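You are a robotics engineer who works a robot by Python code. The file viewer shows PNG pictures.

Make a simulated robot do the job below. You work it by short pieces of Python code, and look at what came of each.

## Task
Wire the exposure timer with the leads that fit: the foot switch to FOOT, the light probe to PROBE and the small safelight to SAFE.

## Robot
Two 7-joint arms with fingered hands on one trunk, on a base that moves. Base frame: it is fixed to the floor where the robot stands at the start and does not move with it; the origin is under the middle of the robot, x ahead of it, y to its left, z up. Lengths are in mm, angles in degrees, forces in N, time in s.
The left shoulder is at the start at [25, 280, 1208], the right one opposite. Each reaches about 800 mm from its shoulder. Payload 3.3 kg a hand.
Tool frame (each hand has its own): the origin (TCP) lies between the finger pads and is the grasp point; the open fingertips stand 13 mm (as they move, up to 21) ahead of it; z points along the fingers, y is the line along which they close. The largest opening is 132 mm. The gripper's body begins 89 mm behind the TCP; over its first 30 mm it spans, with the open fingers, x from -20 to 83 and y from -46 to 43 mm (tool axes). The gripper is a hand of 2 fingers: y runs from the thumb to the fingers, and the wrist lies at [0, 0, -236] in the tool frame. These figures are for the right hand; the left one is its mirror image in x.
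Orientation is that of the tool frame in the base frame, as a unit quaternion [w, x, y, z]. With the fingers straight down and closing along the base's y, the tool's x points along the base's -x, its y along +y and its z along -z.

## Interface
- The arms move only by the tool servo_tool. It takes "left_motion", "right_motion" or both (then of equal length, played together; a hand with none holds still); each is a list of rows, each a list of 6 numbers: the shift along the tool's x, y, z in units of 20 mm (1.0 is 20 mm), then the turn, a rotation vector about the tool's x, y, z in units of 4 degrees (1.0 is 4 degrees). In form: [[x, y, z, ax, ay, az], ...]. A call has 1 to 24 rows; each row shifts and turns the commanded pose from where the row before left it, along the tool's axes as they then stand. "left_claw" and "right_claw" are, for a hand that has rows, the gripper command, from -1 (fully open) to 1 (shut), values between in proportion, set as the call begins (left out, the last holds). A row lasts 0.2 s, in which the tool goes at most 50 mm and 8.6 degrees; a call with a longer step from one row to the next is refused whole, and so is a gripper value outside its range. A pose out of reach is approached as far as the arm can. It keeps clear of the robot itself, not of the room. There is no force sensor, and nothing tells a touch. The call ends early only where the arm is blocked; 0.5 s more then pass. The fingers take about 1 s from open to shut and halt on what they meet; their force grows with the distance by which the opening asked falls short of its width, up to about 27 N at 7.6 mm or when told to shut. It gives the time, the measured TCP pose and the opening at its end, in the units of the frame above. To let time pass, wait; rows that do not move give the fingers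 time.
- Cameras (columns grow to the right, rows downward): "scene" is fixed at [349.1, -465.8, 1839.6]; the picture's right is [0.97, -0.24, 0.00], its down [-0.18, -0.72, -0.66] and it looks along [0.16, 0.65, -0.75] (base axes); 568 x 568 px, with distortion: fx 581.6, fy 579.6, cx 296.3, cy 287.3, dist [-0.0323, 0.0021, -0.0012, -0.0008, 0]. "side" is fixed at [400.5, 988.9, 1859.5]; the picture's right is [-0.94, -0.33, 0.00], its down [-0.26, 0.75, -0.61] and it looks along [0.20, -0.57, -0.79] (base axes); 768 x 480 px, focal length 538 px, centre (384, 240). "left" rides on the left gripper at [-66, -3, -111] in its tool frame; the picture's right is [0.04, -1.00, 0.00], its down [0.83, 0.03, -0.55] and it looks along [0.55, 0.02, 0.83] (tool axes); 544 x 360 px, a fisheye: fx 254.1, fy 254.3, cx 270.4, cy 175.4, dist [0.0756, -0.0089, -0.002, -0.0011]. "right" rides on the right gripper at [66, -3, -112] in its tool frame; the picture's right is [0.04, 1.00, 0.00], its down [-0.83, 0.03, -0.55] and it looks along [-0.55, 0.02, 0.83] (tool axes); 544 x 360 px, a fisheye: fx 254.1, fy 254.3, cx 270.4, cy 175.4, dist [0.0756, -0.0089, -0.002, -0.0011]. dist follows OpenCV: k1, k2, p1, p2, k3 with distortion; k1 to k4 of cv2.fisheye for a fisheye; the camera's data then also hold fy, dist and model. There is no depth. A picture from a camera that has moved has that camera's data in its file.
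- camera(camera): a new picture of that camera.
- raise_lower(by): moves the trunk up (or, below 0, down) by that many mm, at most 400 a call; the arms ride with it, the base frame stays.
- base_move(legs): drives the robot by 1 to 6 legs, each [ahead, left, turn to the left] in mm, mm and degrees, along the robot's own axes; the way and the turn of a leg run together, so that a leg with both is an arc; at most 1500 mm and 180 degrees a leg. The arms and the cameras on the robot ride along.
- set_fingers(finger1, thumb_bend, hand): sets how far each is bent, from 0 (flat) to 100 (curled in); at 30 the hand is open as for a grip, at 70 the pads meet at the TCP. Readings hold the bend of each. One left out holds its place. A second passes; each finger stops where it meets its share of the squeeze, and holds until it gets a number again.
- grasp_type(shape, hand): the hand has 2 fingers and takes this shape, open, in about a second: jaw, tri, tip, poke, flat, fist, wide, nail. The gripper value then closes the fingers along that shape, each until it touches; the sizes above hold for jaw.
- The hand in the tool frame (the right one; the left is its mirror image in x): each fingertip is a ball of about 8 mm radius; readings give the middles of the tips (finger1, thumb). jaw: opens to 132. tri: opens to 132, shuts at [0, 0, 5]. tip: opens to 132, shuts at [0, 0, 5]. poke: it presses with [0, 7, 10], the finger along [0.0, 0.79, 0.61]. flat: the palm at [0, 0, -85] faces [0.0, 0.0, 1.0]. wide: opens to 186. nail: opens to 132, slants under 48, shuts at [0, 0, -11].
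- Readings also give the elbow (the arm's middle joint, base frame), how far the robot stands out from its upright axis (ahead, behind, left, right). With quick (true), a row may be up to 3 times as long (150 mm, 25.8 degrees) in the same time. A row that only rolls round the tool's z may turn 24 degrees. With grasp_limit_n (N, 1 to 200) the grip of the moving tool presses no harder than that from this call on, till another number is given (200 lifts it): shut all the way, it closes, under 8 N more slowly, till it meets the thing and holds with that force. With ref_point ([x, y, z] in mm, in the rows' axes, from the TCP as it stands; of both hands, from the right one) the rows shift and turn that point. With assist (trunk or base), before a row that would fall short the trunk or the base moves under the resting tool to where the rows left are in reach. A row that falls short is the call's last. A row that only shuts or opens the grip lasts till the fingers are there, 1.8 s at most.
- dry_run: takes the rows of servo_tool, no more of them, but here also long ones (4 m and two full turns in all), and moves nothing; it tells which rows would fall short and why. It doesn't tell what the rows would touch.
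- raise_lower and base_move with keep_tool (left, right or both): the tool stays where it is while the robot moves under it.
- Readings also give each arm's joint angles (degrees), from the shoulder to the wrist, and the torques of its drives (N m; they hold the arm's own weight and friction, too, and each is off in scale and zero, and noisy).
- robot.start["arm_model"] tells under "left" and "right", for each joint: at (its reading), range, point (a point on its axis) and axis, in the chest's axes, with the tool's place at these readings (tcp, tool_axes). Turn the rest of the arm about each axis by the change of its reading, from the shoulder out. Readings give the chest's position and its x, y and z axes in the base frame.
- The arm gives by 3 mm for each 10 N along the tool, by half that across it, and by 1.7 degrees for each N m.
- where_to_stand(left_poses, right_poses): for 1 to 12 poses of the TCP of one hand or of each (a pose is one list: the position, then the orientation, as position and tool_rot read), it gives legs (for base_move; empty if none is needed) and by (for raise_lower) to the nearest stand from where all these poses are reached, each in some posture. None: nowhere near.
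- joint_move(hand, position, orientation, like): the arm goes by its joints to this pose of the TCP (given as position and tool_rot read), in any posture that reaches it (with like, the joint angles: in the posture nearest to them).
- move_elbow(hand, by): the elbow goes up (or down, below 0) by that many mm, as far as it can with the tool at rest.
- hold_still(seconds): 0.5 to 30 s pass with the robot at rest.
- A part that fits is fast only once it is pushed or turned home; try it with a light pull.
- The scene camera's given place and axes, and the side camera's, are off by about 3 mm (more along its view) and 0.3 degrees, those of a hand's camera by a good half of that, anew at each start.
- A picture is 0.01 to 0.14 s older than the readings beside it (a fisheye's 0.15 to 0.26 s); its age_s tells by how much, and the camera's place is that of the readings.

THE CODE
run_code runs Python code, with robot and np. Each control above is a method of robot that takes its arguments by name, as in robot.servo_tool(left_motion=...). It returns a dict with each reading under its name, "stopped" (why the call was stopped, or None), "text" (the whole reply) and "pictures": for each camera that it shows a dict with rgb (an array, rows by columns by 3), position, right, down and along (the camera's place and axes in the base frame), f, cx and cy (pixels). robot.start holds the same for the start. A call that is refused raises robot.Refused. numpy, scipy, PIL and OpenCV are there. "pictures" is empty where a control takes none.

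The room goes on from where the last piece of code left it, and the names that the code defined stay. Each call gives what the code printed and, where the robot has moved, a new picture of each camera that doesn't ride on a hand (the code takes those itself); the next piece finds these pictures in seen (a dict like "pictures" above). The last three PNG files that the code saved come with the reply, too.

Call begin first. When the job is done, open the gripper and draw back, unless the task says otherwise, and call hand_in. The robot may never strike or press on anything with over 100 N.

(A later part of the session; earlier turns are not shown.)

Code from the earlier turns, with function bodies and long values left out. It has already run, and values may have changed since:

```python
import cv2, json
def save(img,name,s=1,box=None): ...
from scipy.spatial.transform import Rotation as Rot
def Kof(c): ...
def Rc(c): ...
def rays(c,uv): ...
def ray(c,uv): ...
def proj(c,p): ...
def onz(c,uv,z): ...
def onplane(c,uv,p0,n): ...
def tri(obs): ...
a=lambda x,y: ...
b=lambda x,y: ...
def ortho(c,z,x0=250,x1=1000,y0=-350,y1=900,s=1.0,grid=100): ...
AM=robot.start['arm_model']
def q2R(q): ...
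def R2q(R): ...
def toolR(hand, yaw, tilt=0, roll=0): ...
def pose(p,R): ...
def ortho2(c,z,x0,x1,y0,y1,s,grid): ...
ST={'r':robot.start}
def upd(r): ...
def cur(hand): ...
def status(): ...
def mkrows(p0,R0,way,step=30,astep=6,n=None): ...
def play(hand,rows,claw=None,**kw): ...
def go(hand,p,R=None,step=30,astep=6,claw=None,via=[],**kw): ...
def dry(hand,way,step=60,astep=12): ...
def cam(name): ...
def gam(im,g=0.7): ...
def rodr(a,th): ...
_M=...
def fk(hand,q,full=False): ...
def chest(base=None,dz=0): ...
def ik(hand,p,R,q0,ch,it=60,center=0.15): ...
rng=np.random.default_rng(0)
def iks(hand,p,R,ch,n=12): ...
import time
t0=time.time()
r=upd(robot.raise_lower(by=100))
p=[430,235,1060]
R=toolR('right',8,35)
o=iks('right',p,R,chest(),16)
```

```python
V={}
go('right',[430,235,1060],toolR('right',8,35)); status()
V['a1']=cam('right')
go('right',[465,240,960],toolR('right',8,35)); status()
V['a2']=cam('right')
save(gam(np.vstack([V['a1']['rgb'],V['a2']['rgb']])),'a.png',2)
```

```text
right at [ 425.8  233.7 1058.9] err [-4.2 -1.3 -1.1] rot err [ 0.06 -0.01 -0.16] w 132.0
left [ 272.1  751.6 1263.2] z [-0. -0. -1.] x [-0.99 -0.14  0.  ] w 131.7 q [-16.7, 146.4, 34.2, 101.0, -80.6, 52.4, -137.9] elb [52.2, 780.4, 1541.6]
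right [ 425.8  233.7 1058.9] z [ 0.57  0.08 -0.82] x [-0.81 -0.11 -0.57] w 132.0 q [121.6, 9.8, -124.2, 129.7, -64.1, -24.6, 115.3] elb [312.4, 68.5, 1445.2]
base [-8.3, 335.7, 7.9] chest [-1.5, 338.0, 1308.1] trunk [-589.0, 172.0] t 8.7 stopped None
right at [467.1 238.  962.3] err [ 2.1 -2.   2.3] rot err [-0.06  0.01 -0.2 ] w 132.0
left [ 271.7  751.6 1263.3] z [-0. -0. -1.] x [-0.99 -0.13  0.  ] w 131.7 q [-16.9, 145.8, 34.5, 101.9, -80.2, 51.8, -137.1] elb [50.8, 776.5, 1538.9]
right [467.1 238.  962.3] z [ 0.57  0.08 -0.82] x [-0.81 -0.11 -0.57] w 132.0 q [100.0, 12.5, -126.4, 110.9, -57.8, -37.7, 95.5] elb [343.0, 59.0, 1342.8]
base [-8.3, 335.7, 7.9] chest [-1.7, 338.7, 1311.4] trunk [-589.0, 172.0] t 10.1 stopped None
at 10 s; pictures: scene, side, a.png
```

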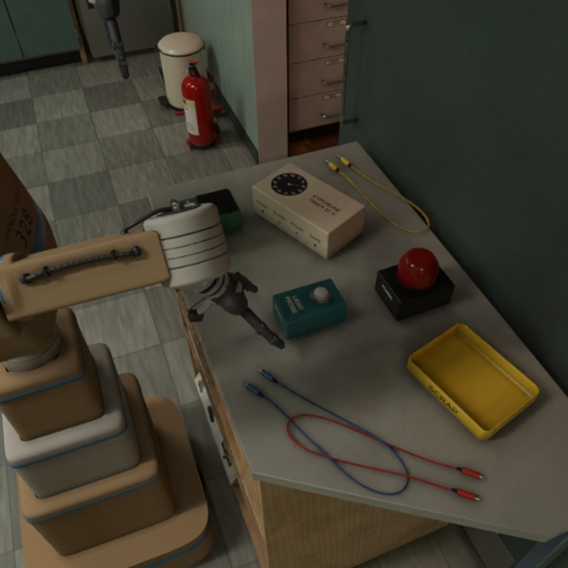

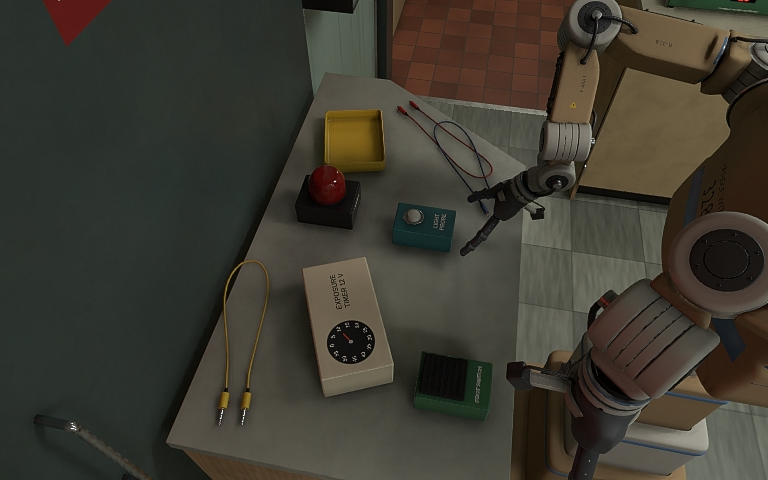

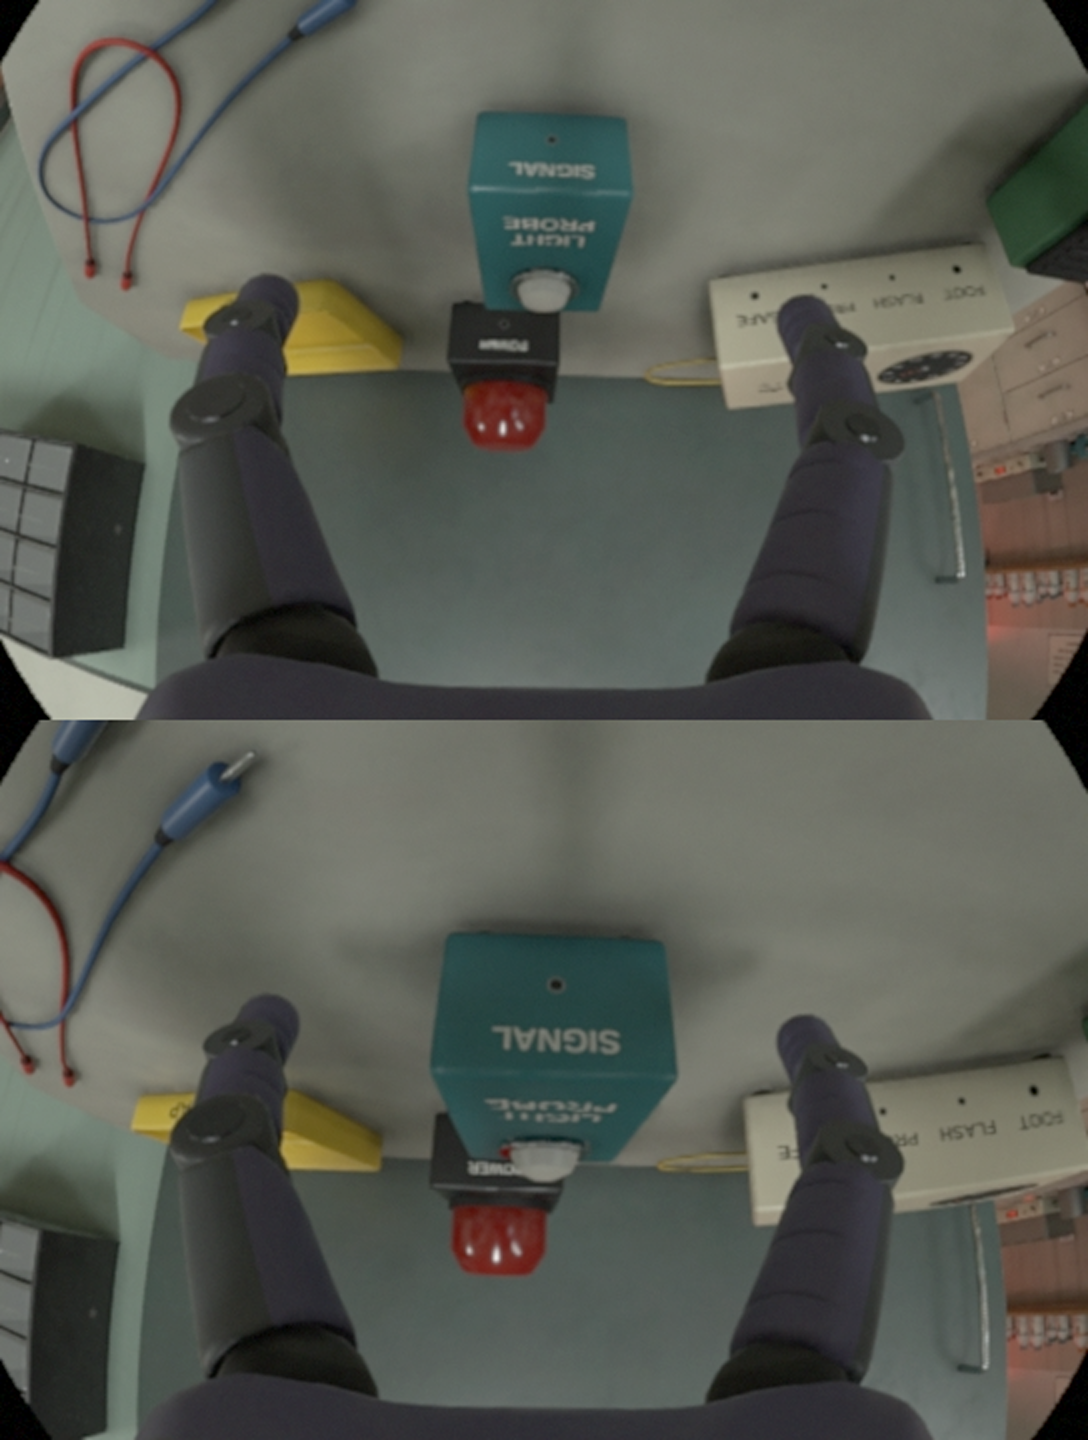

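```python
def dark_center(c,uv,rad=5):
    g=c['rgb'].astype(float).mean(2); u,v=uv
    for _ in range(4):
        x0,y0=int(round(u)),int(round(v)); w=g[y0-rad:y0+rad+1,x0-rad:x0+rad+1]
        Y,X=np.mgrid[y0-rad:y0+rad+1,x0-rad:x0+rad+1]
        bg=np.median(w); m=np.clip(bg-0.25*(bg-w.min())-w,0,None)*(np.hypot(X-u,Y-v)<=rad)
        u,v=(m*X).sum()/m.sum(),(m*Y).sum()/m.sum()
    return np.array([u,v])
u1=dark_center(V['a1'],(275.5,69.5),3);u2=dark_center(V['a2'],(278,132),5)
sp,e=tri([(V['a1'],u1),(V['a2'],u2)]);print(sp,e)
obsP=[(V['a1'],u1),(V['a2'],u2)]
def chk(tag):
    c=cam('right'); pr=proj(c,sp)[0]; u=dark_center(c,pr,6); obsP.append((c,u))
    print(tag,cur('right')[0],'cam',c['position'],'uv',u,'pred',pr,'chest',ST['r']['chest position'],ST['r']['time'])
upd(robot.hold_still(seconds=1));chk('hold')
upd(robot.hold_still(seconds=1));chk('hold')
play('right',[[0]*6]);chk('zero')
for d in [[0,1,0],[0,-1,0],[0,-1,0],[0,1,0],[-1,0,0],[1,0,0],[0,0,-1],[0,0,1]]:
    play('right',[d+[0,0,0]]);chk(str(d))
    upd(robot.hold_still(seconds=0.5));chk('   hold')
```

```text
[493.57 248.75 927.8 ] [0.1 0.1]
hold [467.3 238.2 961.9] cam [ 350.1  221.3 1016.3] uv [277.59 131.61] pred [277.58 132.23] chest [-1.5, 338.6, 1311.4] 11.1
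hold [467.3 238.1 961.9] cam [ 350.1  221.3 1016.3] uv [277.55 131.6 ] pred [277.59 132.23] chest [-1.5, 338.6, 1311.4] 12.1
zero [467.3 238.2 961.9] cam [ 350.1  221.3 1016.3] uv [277.58 131.57] pred [277.58 132.23] chest [-1.5, 338.6, 1311.4] 12.4
[0, 1, 0] [463.8 259.2 960.7] cam [ 346.5  241.  1017.3] uv [246.42 130.23] pred [247.47 130.29] chest [-1.6, 338.6, 1311.4] 13.2
   hold [463.9 259.8 961.5] cam [ 346.8  239.7 1016.9] uv [247.06 130.6 ] pred [249.18 130.76] chest [-1.6, 338.8, 1311.4] 13.7
[0, -1, 0] [466.9 240.3 961.4] cam [ 350.9  221.1 1014.8] uv [277.98 131.61] pred [277.54 133.65] chest [-1.5, 338.4, 1311.4] 14.5
   hold [466.9 240.5 961.4] cam [ 350.9  221.3 1014.9] uv [277.15 131.5 ] pred [277.41 133.56] chest [-1.5, 338.5, 1311.4] 15.0
[0, -1, 0] [471.1 218.1 961.2] cam [ 355.3  199.5 1015.8] uv [302.77 130.39] pred [310.39 132.54] chest [-0.2, 338.2, 1307.4] 15.6
   hold [471.1 219.1 963.5] cam [ 354.5  201.8 1017.3] uv [308.64 130.75] pred [307.29 131.23] chest [-1.3, 338.5, 1308.1] 16.1
[0, 1, 0] [466.9 240.1 961.7] cam [ 352.4  221.3 1016.8] uv [284.35 131.18] pred [278.23 129.94] chest [-2.0, 339.2, 1308.3] 16.7
   hold [467.4 238.8 962.7] cam [ 353.2  221.4 1016.6] uv [278.35 130.26] pred [278.3  129.38] chest [-1.4, 338.5, 1308.1] 17.2
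[-1, 0, 0] [484.  240.9 973.5] cam [ 369.2  224.  1028.4] uv [278.79 106.55] pred [279.46 100.23] chest [-1.2, 338.3, 1308.1] 17.8
   hold [485.1 242.4 974.2] cam [ 369.7  224.1 1028.5] uv [279.79  99.43] pred [279.38  99.3 ] chest [-1.3, 338.3, 1308.1] 18.3
code10:8: RuntimeWarning: invalid value encountered in scalar divide
  u,v=(m*X).sum()/m.sum(),(m*Y).sum()/m.sum()
[1, 0, 0] [467.9 239.1 963.3] cam [ 352.2  222.1 1017.8] uv [nan nan] pred [276.58 128.26] chest [-1.4, 338.3, 1307.9] 18.9
   hold [468.  238.9 962.8] cam [ 352.4  222.  1017.5] uv [278.68 129.29] pred [277.04 128.79] chest [-1.4, 338.4, 1308.1] 19.4
[0, 0, -1] [457.5 237.9 977.7] cam [ 342.   218.8 1032.6] uv [278.04 120.06] pred [278.27 118.83] chest [-2.5, 338.6, 1310.4] 20.0
   hold [458.  237.8 977.6] cam [ 342.4  218.8 1032.6] uv [277.26 118.87] pred [278.58 118.64] chest [-2.2, 338.5, 1310.4] 20.5
[0, 0, 1] [468.6 239.2 962.2] cam [ 351.5  223.1 1015.8] uv [278.1  129.04] pred [274.87 131.51] chest [-0.3, 338.5, 1311.4] 21.6
   hold [468.5 239.3 962.2] cam [ 351.3  223.1 1015.8] uv [276.98 130.31] pred [274.77 131.67] chest [-0.4, 338.5, 1311.4] 22.1
at 22 s; pictures: scene, side
```

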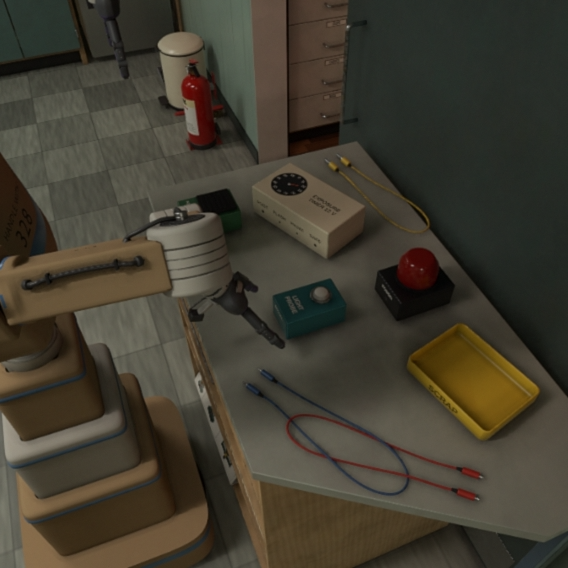

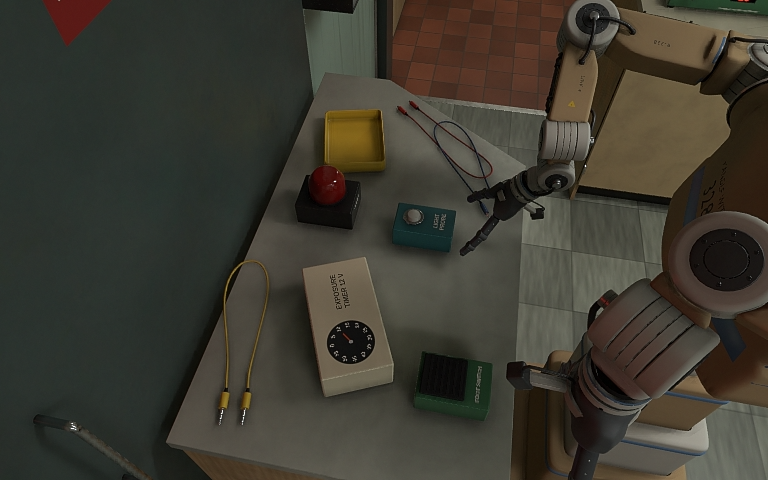

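```python
CMD={h:cur(h) for h in ['left','right']}
def sync(h=None):
    for k in ([h] if h else ['left','right']): CMD[k]=cur(k)
def integ(p,R,rows):
    p=np.array(p,float)
    for r in rows:
        p=p+R@np.array(r[:3])*20; R=R@Rot.from_rotvec(np.radians(np.array(r[3:])*4)).as_matrix()
    return p,R
def go(hand,p,R=None,step=30,astep=6,claw=None,via=[],blend=0.0,quiet=False,**kw):
    p0,R0=CMD[hand]; rows=mkrows(p0,R0,via+[(p,R)],step,astep); r=play(hand,rows,claw,**kw)
    pc,Rc_=integ(p0,R0,rows); p1,R1=cur(hand); e=Rot.from_matrix(R1@Rc_.T).as_rotvec()
    if r['stopped']: CMD[hand]=(p1,R1)
    else: CMD[hand]=(pc+blend*(p1-pc),Rot.from_rotvec(e*blend).as_matrix()@Rc_)
    if not quiet: print(hand,'at',p1,'err',p1-pc,'rot err',np.degrees(e),'w',r[hand+'_width'])
    return r
def mv(hand,d,**kw): return go(hand,CMD[hand][0]+np.array(d,float),**kw)
def dry(hand,way,step=60,astep=12):
    p0,R0=CMD[hand]; rows=mkrows(p0,R0,way,step,astep)
    while len(rows)>24:
        step*=1.3;astep*=1.3;rows=mkrows(p0,R0,way,step,astep)
    r=robot.dry_run(**{hand+'_motion':rows}); print(len(rows),'rows:',r['text'].split('\n')[0] if 'every row' in r['text'] else r['text']); return 'every row' in r['text']
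def snap(name,wait=0.5,n=1):
    if wait: upd(robot.hold_still(seconds=wait))
    c=cam(name)
    if n>1:
        c=dict(c); c['rgb']=np.round(np.mean([c['rgb']]+[cam(name)['rgb'] for _ in range(n-1)],0)).astype(np.uint8)
    if name in('left','right'): c=dict(c); c['tool']=cur(name); c['cmd']=CMD[name]
    return c
def vview(c,target,span=100,size=600,up=(0,0,1),g=0.7,h=None):
    target=np.array(target,float); d=target-c['position']; D=np.linalg.norm(d); al=d/D
    rt=np.cross(al,np.array(up,float)); rt/=np.linalg.norm(rt); dn=np.cross(al,rt); f=size*D/span; h=h or size
    U,W=np.meshgrid(np.arange(size)-(size-1)/2,np.arange(h)-(h-1)/2)
    Pp=c['position']+al*f+U.reshape(-1,1)*rt+W.reshape(-1,1)*dn
    uv=proj(c,Pp).astype(np.float32)
    im=cv2.remap(c['rgb'],uv[:,0].reshape(U.shape),uv[:,1].reshape(U.shape),cv2.INTER_CUBIC)
    return dict(rgb=gam(im,g),position=c['position'],right=rt,down=dn,along=al,f=f,cx=(size-1)/2,cy=(h-1)/2)
def mark(c,pts,col=(255,0,255),r=4,im=None):
    im=c['rgb'].copy() if im is None else im
    for u in proj(c,pts): cv2.circle(im,(int(round(u[0]*4)),int(round(u[1]*4))),r*4,col,1,cv2.LINE_AA,2)
    return im
def show(ims,name='a.png',cols=2):
    ims=[i['rgb'] if isinstance(i,dict) else i for i in ims]
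    while len(ims)%cols: ims.append(np.zeros_like(ims[0]))
    save(np.vstack([np.hstack(ims[i:i+cols]) for i in range(0,len(ims),cols)]),name)
V['a3']=snap('right')
go('right',[465,240,1030],toolR('right',8,30),blend=.5)
dry('right',[([560,440,1030],toolR('right',33,45)),([565,450,985],toolR('right',33,45))])
show([vview(V['a2'],[493,249,928],100),vview(V['a2'],[440,145,906],70),vview(V['a1'],[580,510,928],260),vview(V['a1'],[720,250,928],120)])
```

```text
right at [ 463.   240.6 1031.3] err [-2.   0.6  1.3] rot err [ 0.06 -0.1   0.21] w 132.0
5 rows: every row is in reach
at 24 s; pictures: scene, side, a.png
```

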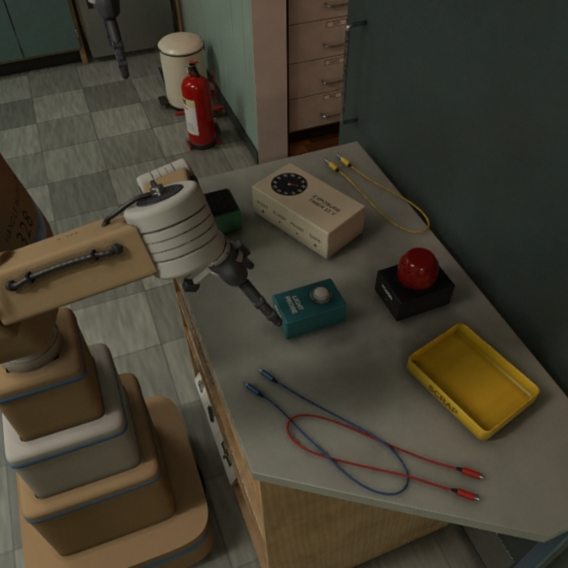

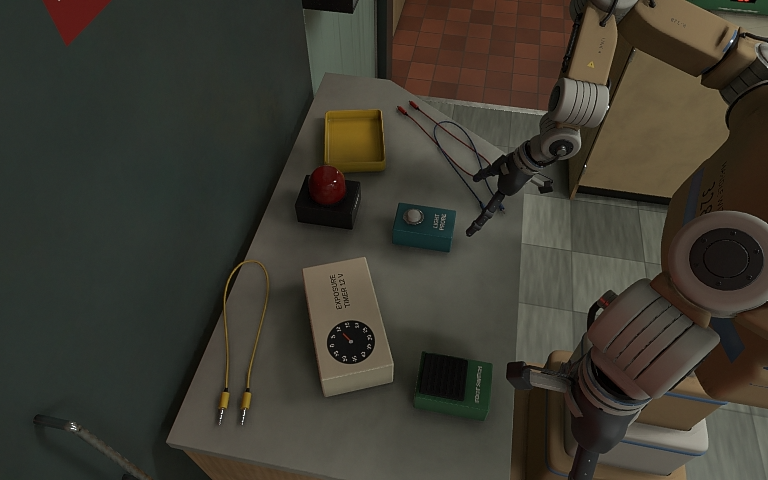

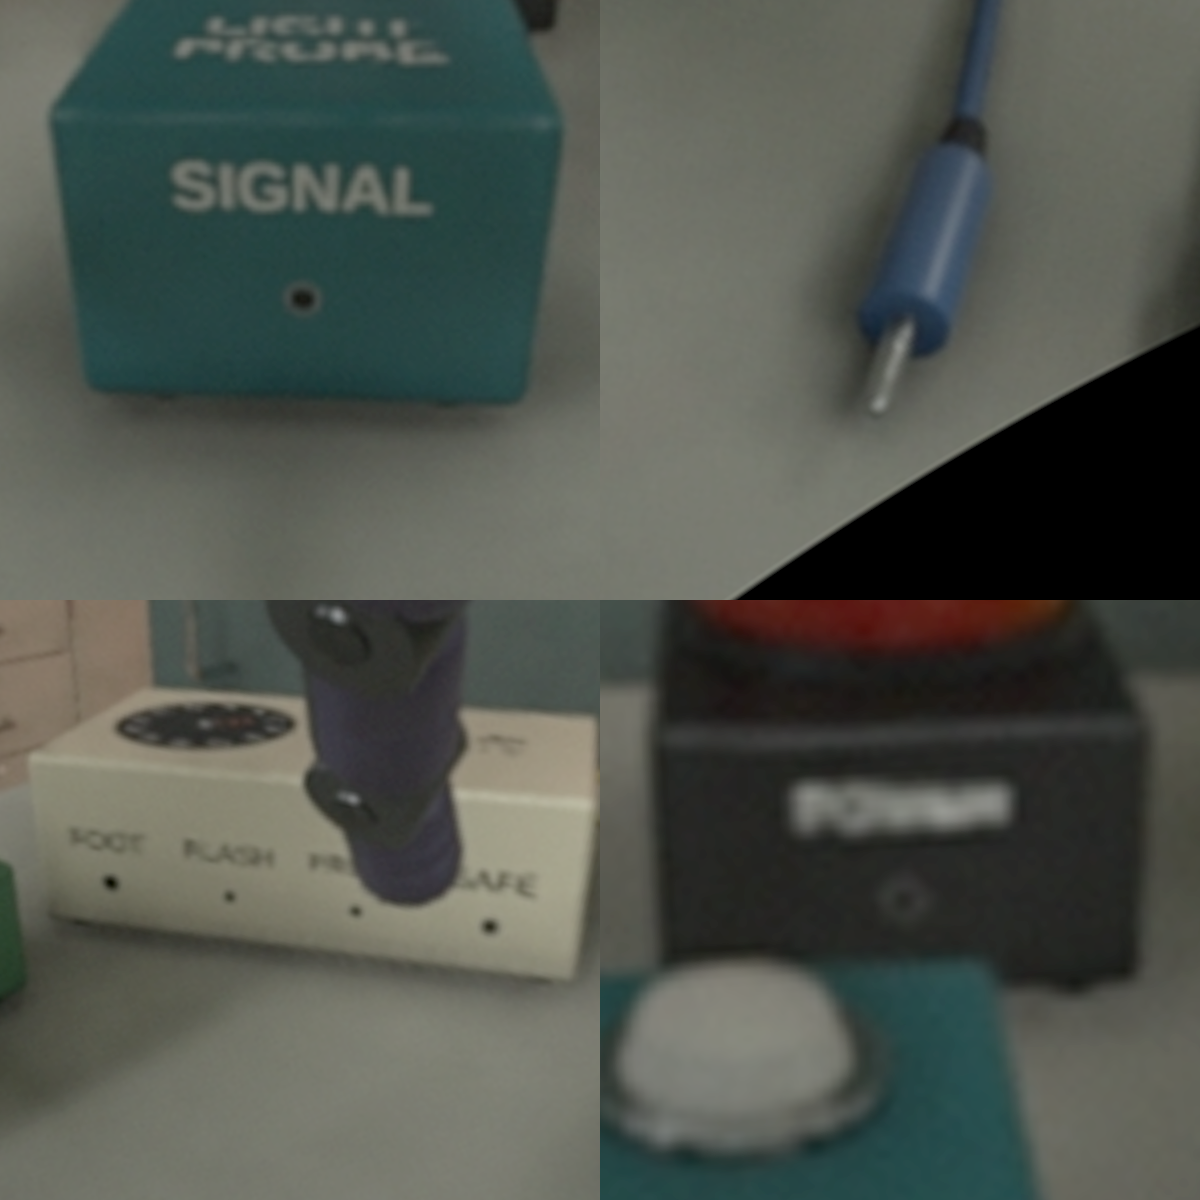

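```python
go('right',[540,450,1030],toolR('right',33,40),blend=.3); V['t1']=snap('right')
go('right',[545,455,965],toolR('right',33,40),blend=.3); V['t2']=snap('right')
go('right',[570,415,965],toolR('right',33,40),blend=.3); V['t3']=snap('right')
status()
show([vview(V[k],[575,510,935],280,1200,h=450) for k in ['t1','t2','t3']],cols=1)
```

```text
right at [ 540.2  448.5 1029.4] err [ 0.2 -1.5 -0.6] rot err [ 0.19 -0.06 -0.17] w 132.0
right at [542.3 454.3 965.9] err [-2.7 -0.7  0.9] rot err [0.02 0.22 0.41] w 132.0
right at [570.3 415.3 964.3] err [ 0.3  0.3 -0.7] rot err [0.16 0.   0.21] w 132.0
left [ 272.9  748.6 1263.9] z [-0. -0. -1.] x [-0.99 -0.14  0.  ] w 131.7 q [-16.9, 145.9, 34.6, 101.9, -80.3, 51.8, -137.0] elb [50.3, 780.0, 1543.0]
right [570.2 415.3 964.2] z [ 0.54  0.35 -0.77] x [-0.64 -0.42 -0.64] w 132.0 q [90.5, -3.4, -122.9, 63.8, -31.9, -15.1, 45.2] elb [330.7, 144.0, 1299.8]
base [-8.3, 335.7, 7.9] chest [-0.5, 339.0, 1311.2] trunk [-589.0, 172.0] t 29.9 stopped None
at 30 s; pictures: scene, side, a.png
```

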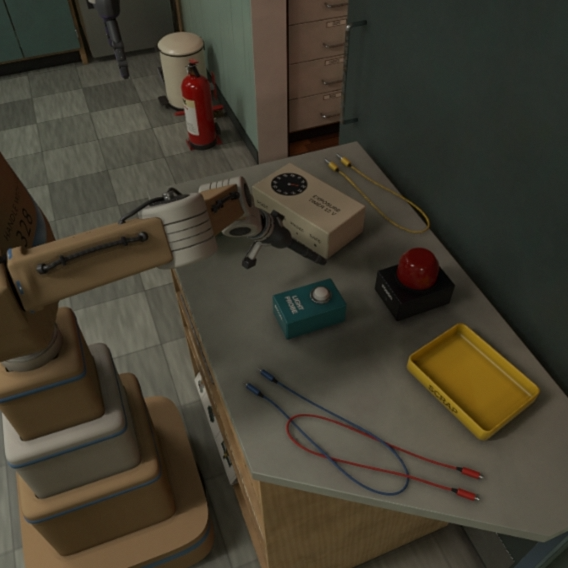

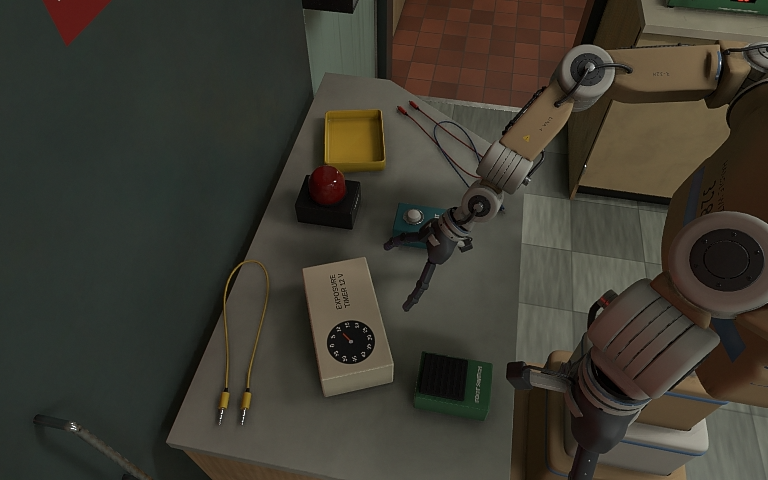

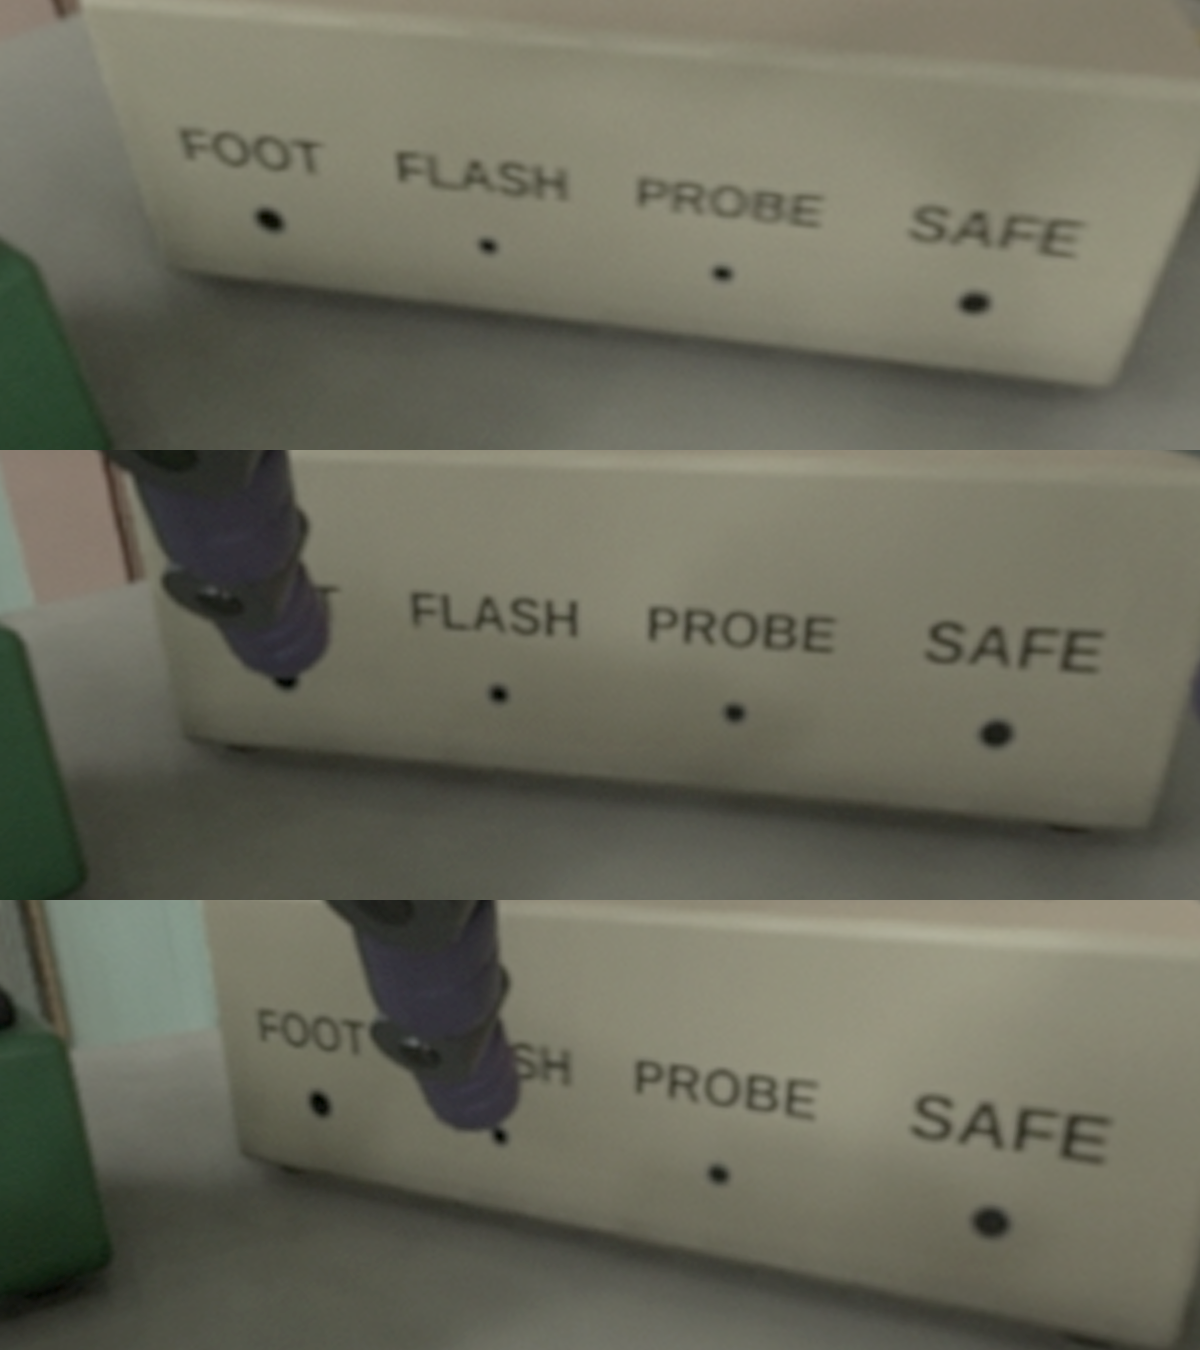

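```python
vs={k:vview(V[k],[575,510,935],280,1200,h=450) for k in ['t1','t2','t3']}
va1=vview(V['a1'],[580,510,928],260)
px={'FOOT':dict(t1=(269,220),t3=(319,204)),'FLASH':dict(t1=(488,245),t2=(498,244)),'PROBE':dict(t1=(722,273),t2=(735,263),t3=(718,274)),'SAFE':dict(t1=(974,303),t2=(996,284),t3=(990,322))}
pa1={'FOOT':(111,283),'FLASH':(229,297),'PROBE':(355,311),'SAFE':(489,327)}
SK={}
for k,d in px.items():
    obs=[(vs[n],dark_center(vs[n],u,22)) for n,u in d.items()]+[(va1,dark_center(va1,pa1[k],10))]
    SK[k],e=tri(obs);print(k,SK[k],e)
d=SK['FOOT']-SK['SAFE'];print(np.linalg.norm(d),np.degrees(np.arctan2(d[1],d[0]))-90)
print('foot top BR',*tri([(vs['t1'],(30,256)),(vs['t2'],(15,178)),(vs['t3'],(62,135))]))
print('foot bot BR',*tri([(vs['t2'],(85,440)),(vs['t3'],(110,362))]))
print('timer bot R',*tri([(vs['t1'],(1115,386)),(vs['t2'],(1148,380)),(va1,(573,379))]))
print('timer bot L',*tri([(vs['t1'],(168,268)),(vs['t2'],(187,288)),(vs['t3'],(243,253)),(va1,(53,318))]))
go('right',[570,400,1080],toolR('right',25,35),blend=.3)
dry('right',[([640,235,1080],toolR('right',8,30)),([680,240,1010],toolR('right',8,25))])
```

```text
FOOT [528.25 577.49 928.82] [1.14 1.04 0.82]
FLASH [554.83 525.47 931.91] [0.85 1.8  0.95]
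PROBE [584.82 479.98 931.33] [1.09 1.09 0.72 0.71]
SAFE [613.76 433.94 931.44] [0.92 0.66 0.28 0.1 ]
167.106288947288 30.781047272179052
foot top BR [472.88 554.48 961.37] [1.6  0.93 0.68]
foot bot BR [472.38 546.84 912.08] [0.89 0.89]
timer bot R [634.02 405.72 911.08] [0.56 0.25 0.33]
timer bot L [512.05 604.28 908.27] [2.27 1.78 1.09 0.61]
right at [ 569.9  401.8 1081.1] err [-0.1  1.8  1.1] rot err [-0.04  0.2  -0.06] w 132.0
5 rows: every row is in reach
at 31 s; pictures: scene, side
```

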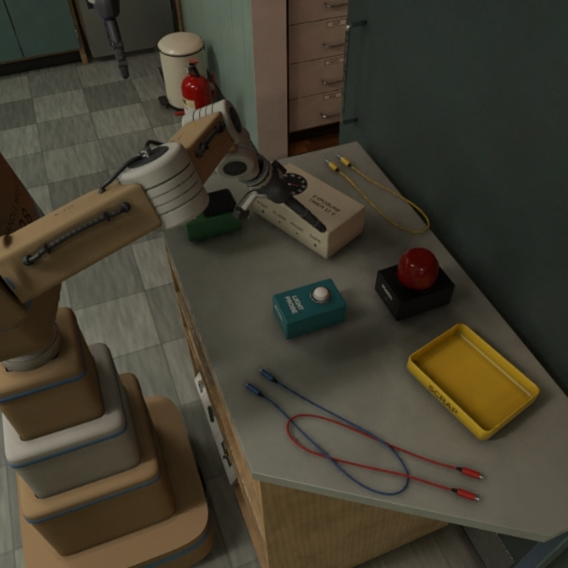

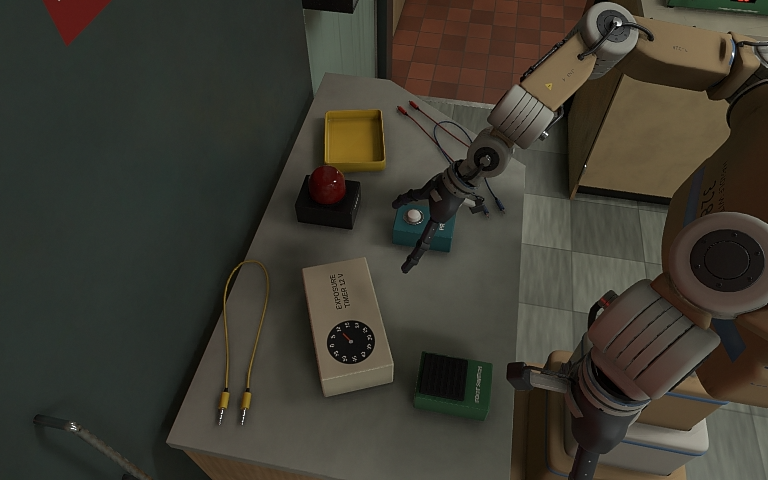

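```python
go('right',[650,235,1080],toolR('right',8,25),blend=.3); V['s1']=snap('right')
go('right',[680,240,1010],toolR('right',8,22),blend=.3); V['s2']=snap('right')
go('right',[640,200,1090],toolR('right',8,22),blend=.3)
if dry('right',[([580,-30,1050],toolR('right',-30,15))]):
    go('right',[580,-30,1050],toolR('right',-30,15),blend=.3); V['r1']=snap('right')
status()
show([vview(V['s1'],[720,250,935],140),vview(V['s2'],[720,250,935],140)],'a.png')
if 'r1' in V: save(gam(V['r1']['rgb'][::-1,::-1].copy()),'b.png',2.5)
```

```text
right at [ 649.9  232.7 1080. ] err [-0.1 -2.3  0. ] rot err [-0.   -0.12 -0.02] w 132.0
right at [ 678.1  241.7 1014.4] err [-1.9  1.7  4.4] rot err [-0.25  0.02 -0.1 ] w 132.1
right at [ 635.4  200.1 1093.8] err [-4.6  0.1  3.8] rot err [ 0.13 -0.3  -0.15] w 132.1
5 rows: every row is in reach
right at [ 578.6  -34.1 1052. ] err [-1.4 -4.1  2. ] rot err [-0.01 -0.22  0.31] w 132.1
left [ 272.9  748.4 1263. ] z [-0. -0. -1.] x [-0.99 -0.14  0.  ] w 131.7 q [-16.8, 146.2, 34.5, 101.2, -80.8, 52.2, -137.8] elb [51.1, 778.3, 1544.5]
right [ 578.3  -33.7 1052.2] z [ 0.23 -0.13 -0.97] x [-0.84  0.48 -0.26] w 132.1 q [48.8, 15.2, 6.4, 77.1, -1.0, -112.9, -66.5] elb [288.4, 14.2, 1142.5]
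base [-8.3, 335.7, 7.9] chest [-1.3, 337.0, 1308.0] trunk [-589.0, 172.0] t 42.8 stopped None
at 43 s; pictures: scene, side, a.png, b.png
```

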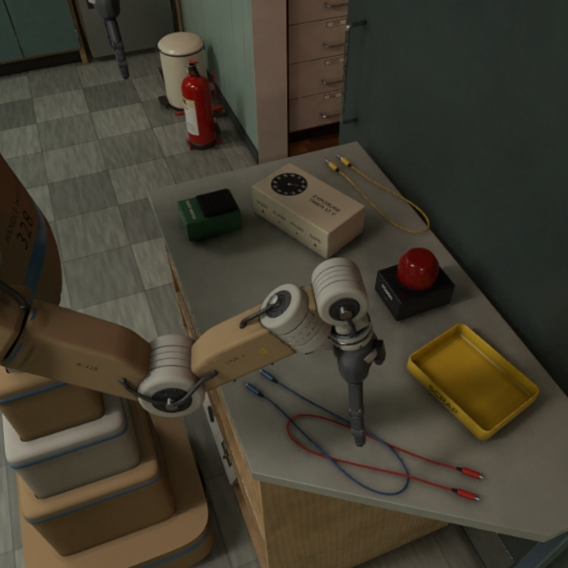

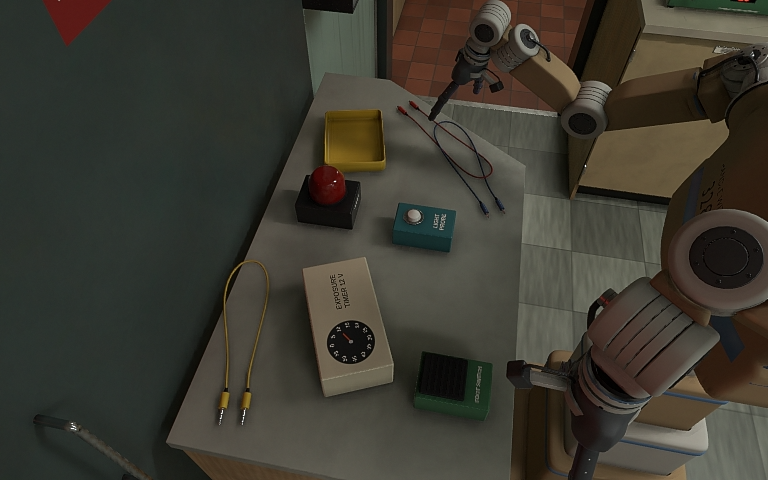

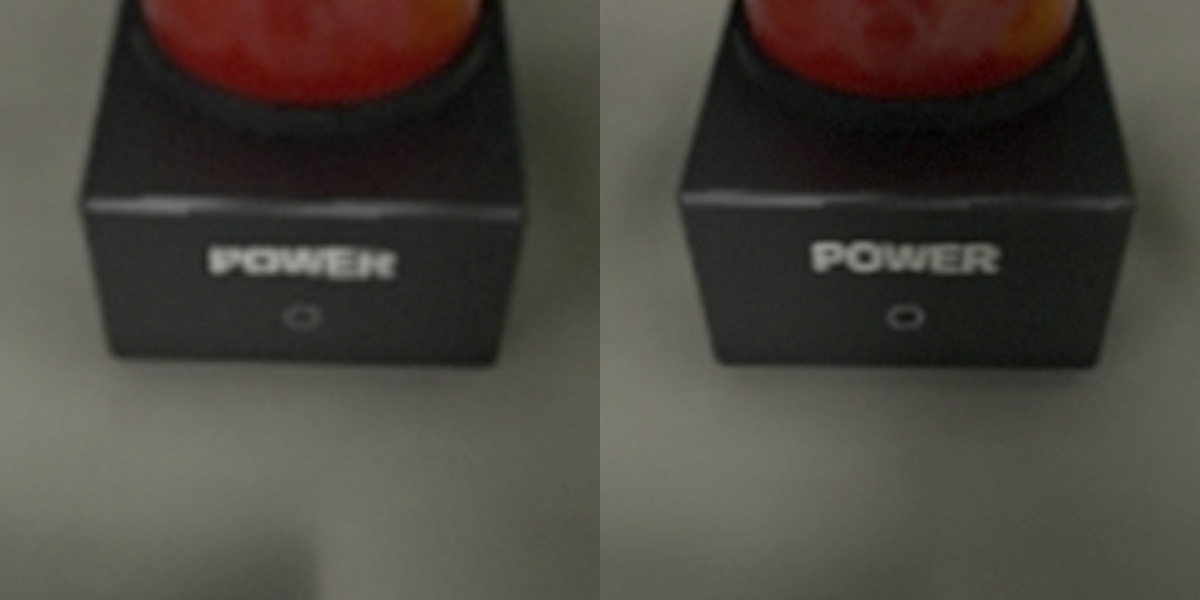

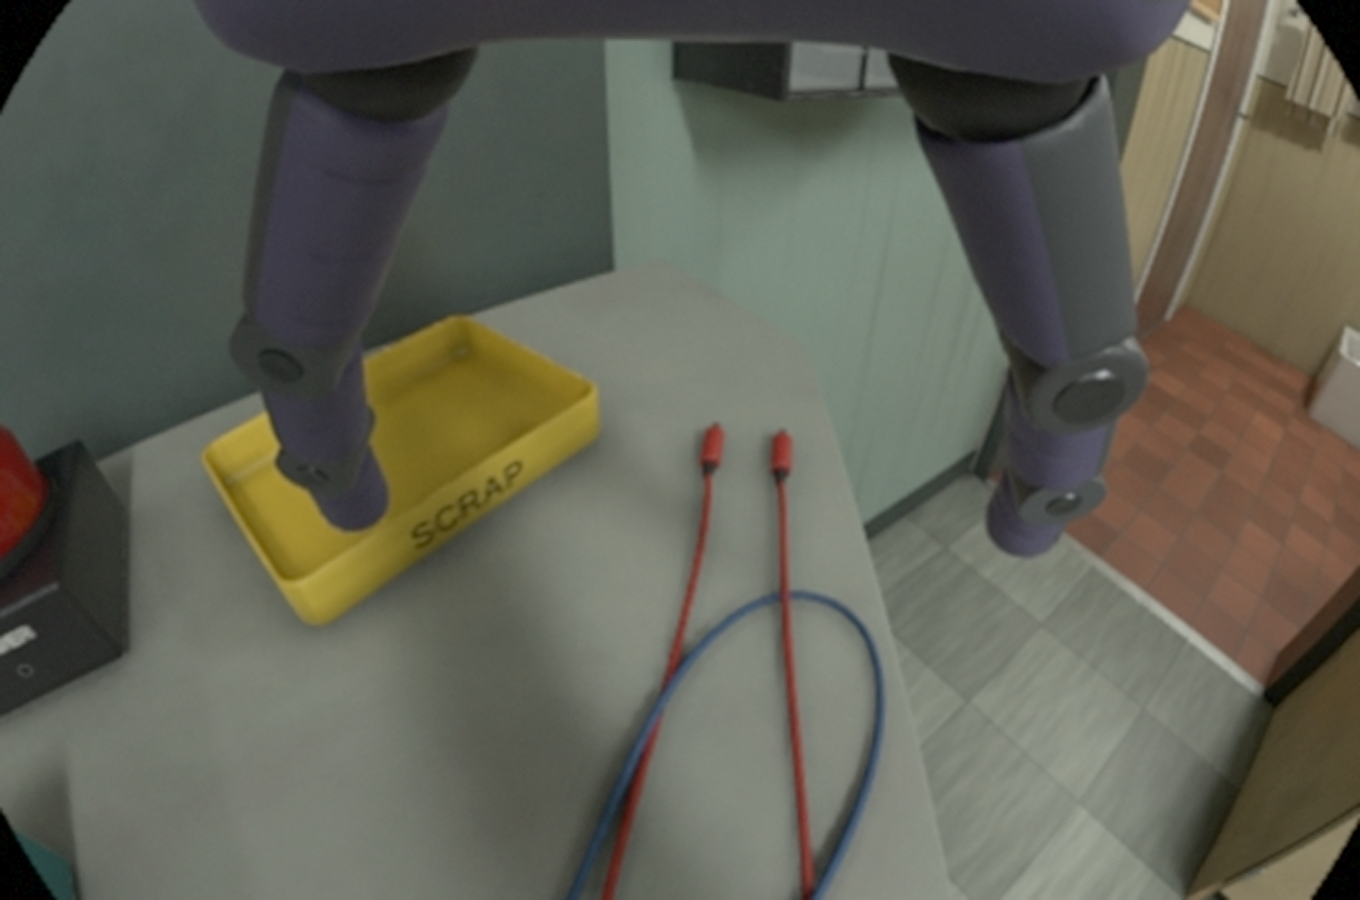

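```python
v1=vview(V['s1'],[720,250,935],140);v2=vview(V['s2'],[720,250,935],140);v3=vview(V['a1'],[720,250,928],120)
print(tri([(v1,(302,317)),(v2,(305,317)),(v3,(304,299))]))
SK['POWER']=tri([(v1,(302,317)),(v2,(305,317)),(v3,(304,299))])[0]; SK['SIGNAL']=sp
if dry('right',[([520,-10,1020],toolR('right',-35,-10))]):
    go('right',[520,-10,1020],toolR('right',-35,-10),blend=.5); V['r2']=snap('right')
else:
    go('right',[500,0,1000],toolR('right',-35,15),blend=.5); V['r2']=snap('right')
status()
save(ortho2(V['r2'],906,350,800,-250,200,2.5,100),'a.png')
```

```text
(array([720.84, 249.17, 927.8 ]), array([0.4 , 0.4 , 0.03]))
3 rows: right hand would fall short: row 1, 2, 3 (row 1: joint 6 at its end (1 is at the shoulder); short by 10.0 mm and 4.0 degrees; another posture of the arm reaches the last pose; with assist the robot looks for a place from which the rows are in reach)
right fingertips at the last pose, as now bent (base frame): [[560.0, 52.0, 1016.0], [475.0, -70.0, 1016.0]]
right at [ 547.8  -20.5 1030.2] err [ 47.8 -20.5  30.2] rot err [-0.11 -0.27  3.15] w 132.1
left [ 272.8  748.5 1263. ] z [-0. -0. -1.] x [-0.99 -0.14  0.  ] w 131.7 q [-16.8, 146.2, 34.5, 101.1, -80.8, 52.2, -137.8] elb [53.1, 776.2, 1544.5]
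right [ 547.9  -20.8 1030.5] z [ 0.22 -0.14 -0.96] x [-0.82  0.51 -0.26] w 132.1 q [41.1, 14.1, 5.7, 87.1, 0.3, -115.5, -63.4] elb [264.6, 17.0, 1116.1]
base [-8.3, 335.7, 7.9] chest [-1.6, 337.1, 1308.0] trunk [-589.0, 172.0] t 44.1 stopped None
at 44 s; pictures: scene, side, a.png
```

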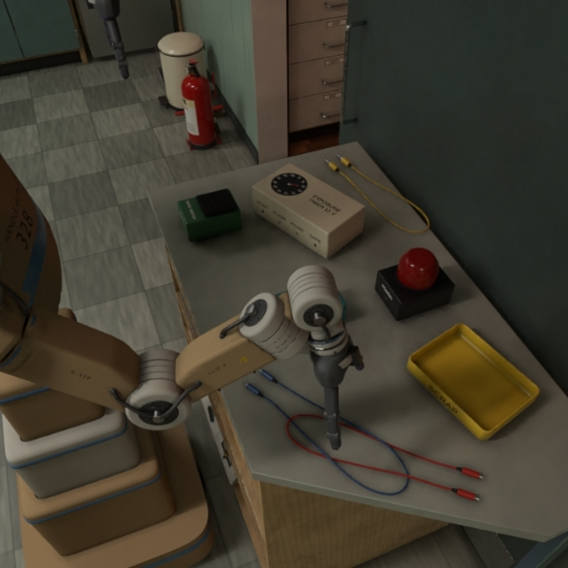

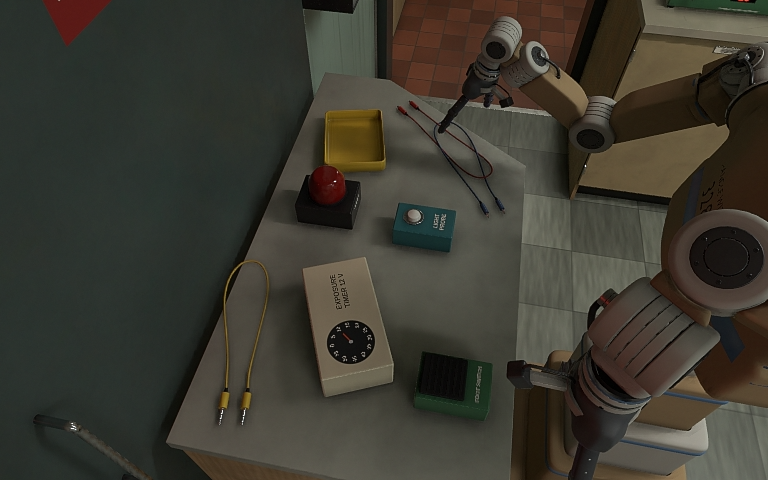

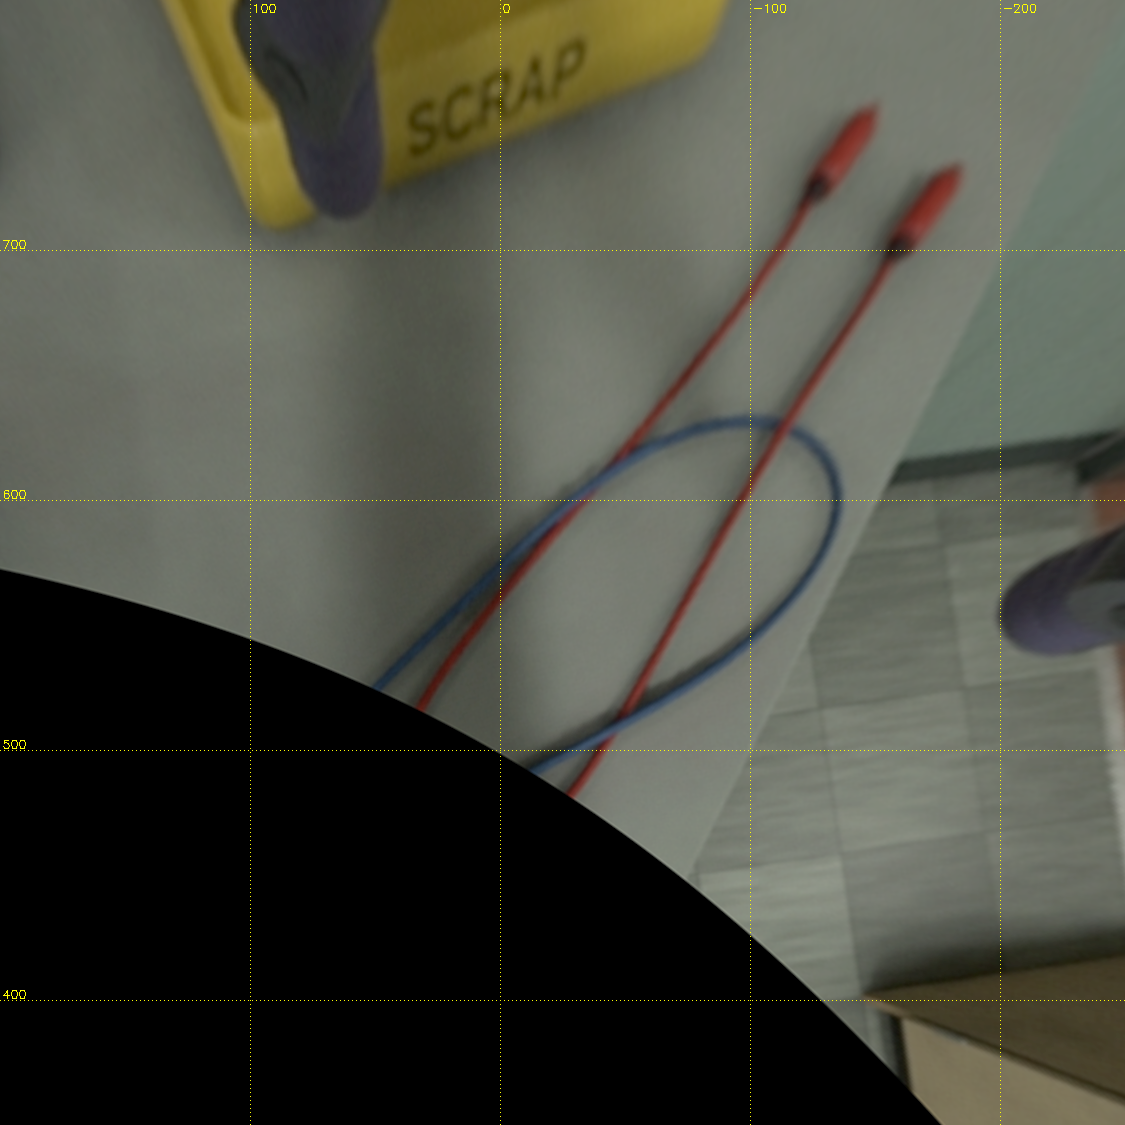

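```python
def play(hand,rows,claw=None,**kw):
    r=None
    for i in range(0,len(rows),24):
        a={hand+'_motion':rows[i:i+24]}
        if claw is not None: a[hand+'_claw']=claw
        r=upd(robot.servo_tool(**a,**kw))
        extra=[ln for ln in r['text'].split('\n') if ln.split(':')[0] not in robot.start]
        if extra: print('NOTE',extra)
        if r['stopped'] or any('short' in e for e in extra):
            print('STOPPED',r['stopped']); r['stopped']=r['stopped'] or 'short'; break
    return r
sync()
def lst(hand,p,R,ch=None,n=16):
    o=iks(hand,p,R,ch or chest(),n)
    for q,m,pts in o: print('   ',np.round(q).astype(int).tolist(),round(m),'elbow',np.round(pts[3]))
    return o
for tilt in [0,15,25]:
    print('tilt',tilt)
    for p,yaw in [([413,115,912],125),([445,138,912],125),([460,244,928],8),([555,462,930],31)]:
        print(' ',p,yaw); lst('right',p,toolR('right',yaw,tilt),n=10)
print('left')
for yaw in [-82,-60,-45]:
    print(yaw);lst('left',[440,340,960],toolR('left',yaw,40))
```

```text
tilt 0
  [413, 115, 912] 125
  [445, 138, 912] 125
  [460, 244, 928] 8
    [90, 7, -112, 65, -70, 9, 60] 14 elbow [ 344.   91. 1298.]
    [34, -8, -16, 79, 5, -113, -77] 2 elbow [ 226.  135. 1085.]
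  [555, 462, 930] 31
tilt 15
  [413, 115, 912] 125
    [85, 40, -105, 84, -66, 12, -73] 18 elbow [ 312.  -73. 1277.]
    [96, -16, 130, 84, 68, 11, -3] 7 elbow [ 329.  158. 1321.]
  [445, 138, 912] 125
    [86, 31, -109, 72, -65, 18, -75] 19 elbow [ 329.  -32. 1281.]
    [93, -15, 127, 69, 71, 13, 9] 8 elbow [ 331.  153. 1306.]
  [460, 244, 928] 8
    [88, 15, -107, 88, -68, -16, 72] 16 elbow [ 345.   48. 1289.]
    [23, -4, -20, 96, -4, -105, -66] 10 elbow [ 185.  108. 1052.]
  [555, 462, 930] 31
tilt 25
  [413, 115, 912] 125
    [83, 40, -107, 74, -64, 25, -82] 20 elbow [ 312.  -72. 1271.]
    [93, -4, 133, 69, 76, 18, 0] 8 elbow [ 343.  101. 1303.]
  [445, 138, 912] 125
    [84, 30, -111, 60, -64, 32, -84] 20 elbow [ 330.  -26. 1271.]
    [89, -2, 133, 50, 80, 20, 16] 4 elbow [ 343.   87. 1280.]
  [460, 244, 928] 8
    [85, 18, -106, 98, -68, -32, 78] 16 elbow [ 343.   35. 1273.]
  [555, 462, 930] 31
left
-82
    [75, 7, -90, 64, -49, 10, -35] 30 elbow [ 256.  659. 1233.]
-60
    [65, 11, -77, 82, -50, -20, -17] 34 elbow [ 236.  682. 1189.]
-45
    [60, 10, -73, 88, -52, -38, -5] 32 elbow [ 226.  672. 1167.]
    [38, 0, -40, 86, -62, -56, -31] 22 elbow [ 174.  623. 1093.]
at 44 s; pictures: none, as the robot has not moved
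```

```python
def jm(hand,p,R,like=None):
    kw={} if like is None else dict(like=[float(v) for v in like])
    r=upd(robot.joint_move(hand=hand,position=[float(v) for v in p],orientation=R2q(R),**kw))
    p1,R1=cur(hand); print(hand,'jm',p1,'err',p1-np.array(p),np.degrees(Rot.from_matrix(R1@R.T).as_rotvec()),r[hand+'_joint angles'],r['stopped'])
    CMD[hand]=(np.array(p,float),R) if np.linalg.norm(p1-p)<4 else (p1,R1)
    return r
go('right',[620,-20,1130],toolR('right',-20,35),blend=1)
jm('right',[460,100,1100],toolR('right',90,20),[100,30,-110,90,-66,12,-40])
jm('left',[400,480,1150],toolR('left',-60,40),[85,11,-90,90,-50,-10,0])
status()
```

```text
NOTE ["right joints allow a turn about the tool's z of: [290.0, -150.0]"]
right at [ 618.2  -20.1 1129.6] err [-1.8 -0.1 -0.4] rot err [ 0.12  0.1  -0.26] w 132.1
right jm [ 459.1   99.3 1100.1] err [-0.9 -0.7  0.1] [ 0.12 -0.08 -0.01] [119.2, 48.4, -117.4, 92.9, -66.2, 30.6, -33.8] None
Traceback (most recent call last):
  File "code17", line 10, in <module>
    jm('left',[400,480,1150],toolR('left',-60,40),[85,11,-90,90,-50,-10,0])
    ~~^^^^^^^^^^^^^^^^^^^^^^^^^^^^^^^^^^^^^^^^^^^^^^^^^^^^^^^^^^^^^^^^^^^^^
  File "code17", line 4, in jm
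    r=upd(robot.joint_move(hand=hand,position=[float(v) for v in p],orientation=R2q(R),**kw))
          ~~~~~~~~~~~~~~~~^^^^^^^^^^^^^^^^^^^^^^^^^^^^^^^^^^^^^^^^^^^^^^^^^^^^^^^^^^^^^^^^^^
Refused: it found no way there; nothing moved
at 49 s; pictures: scene, side
```

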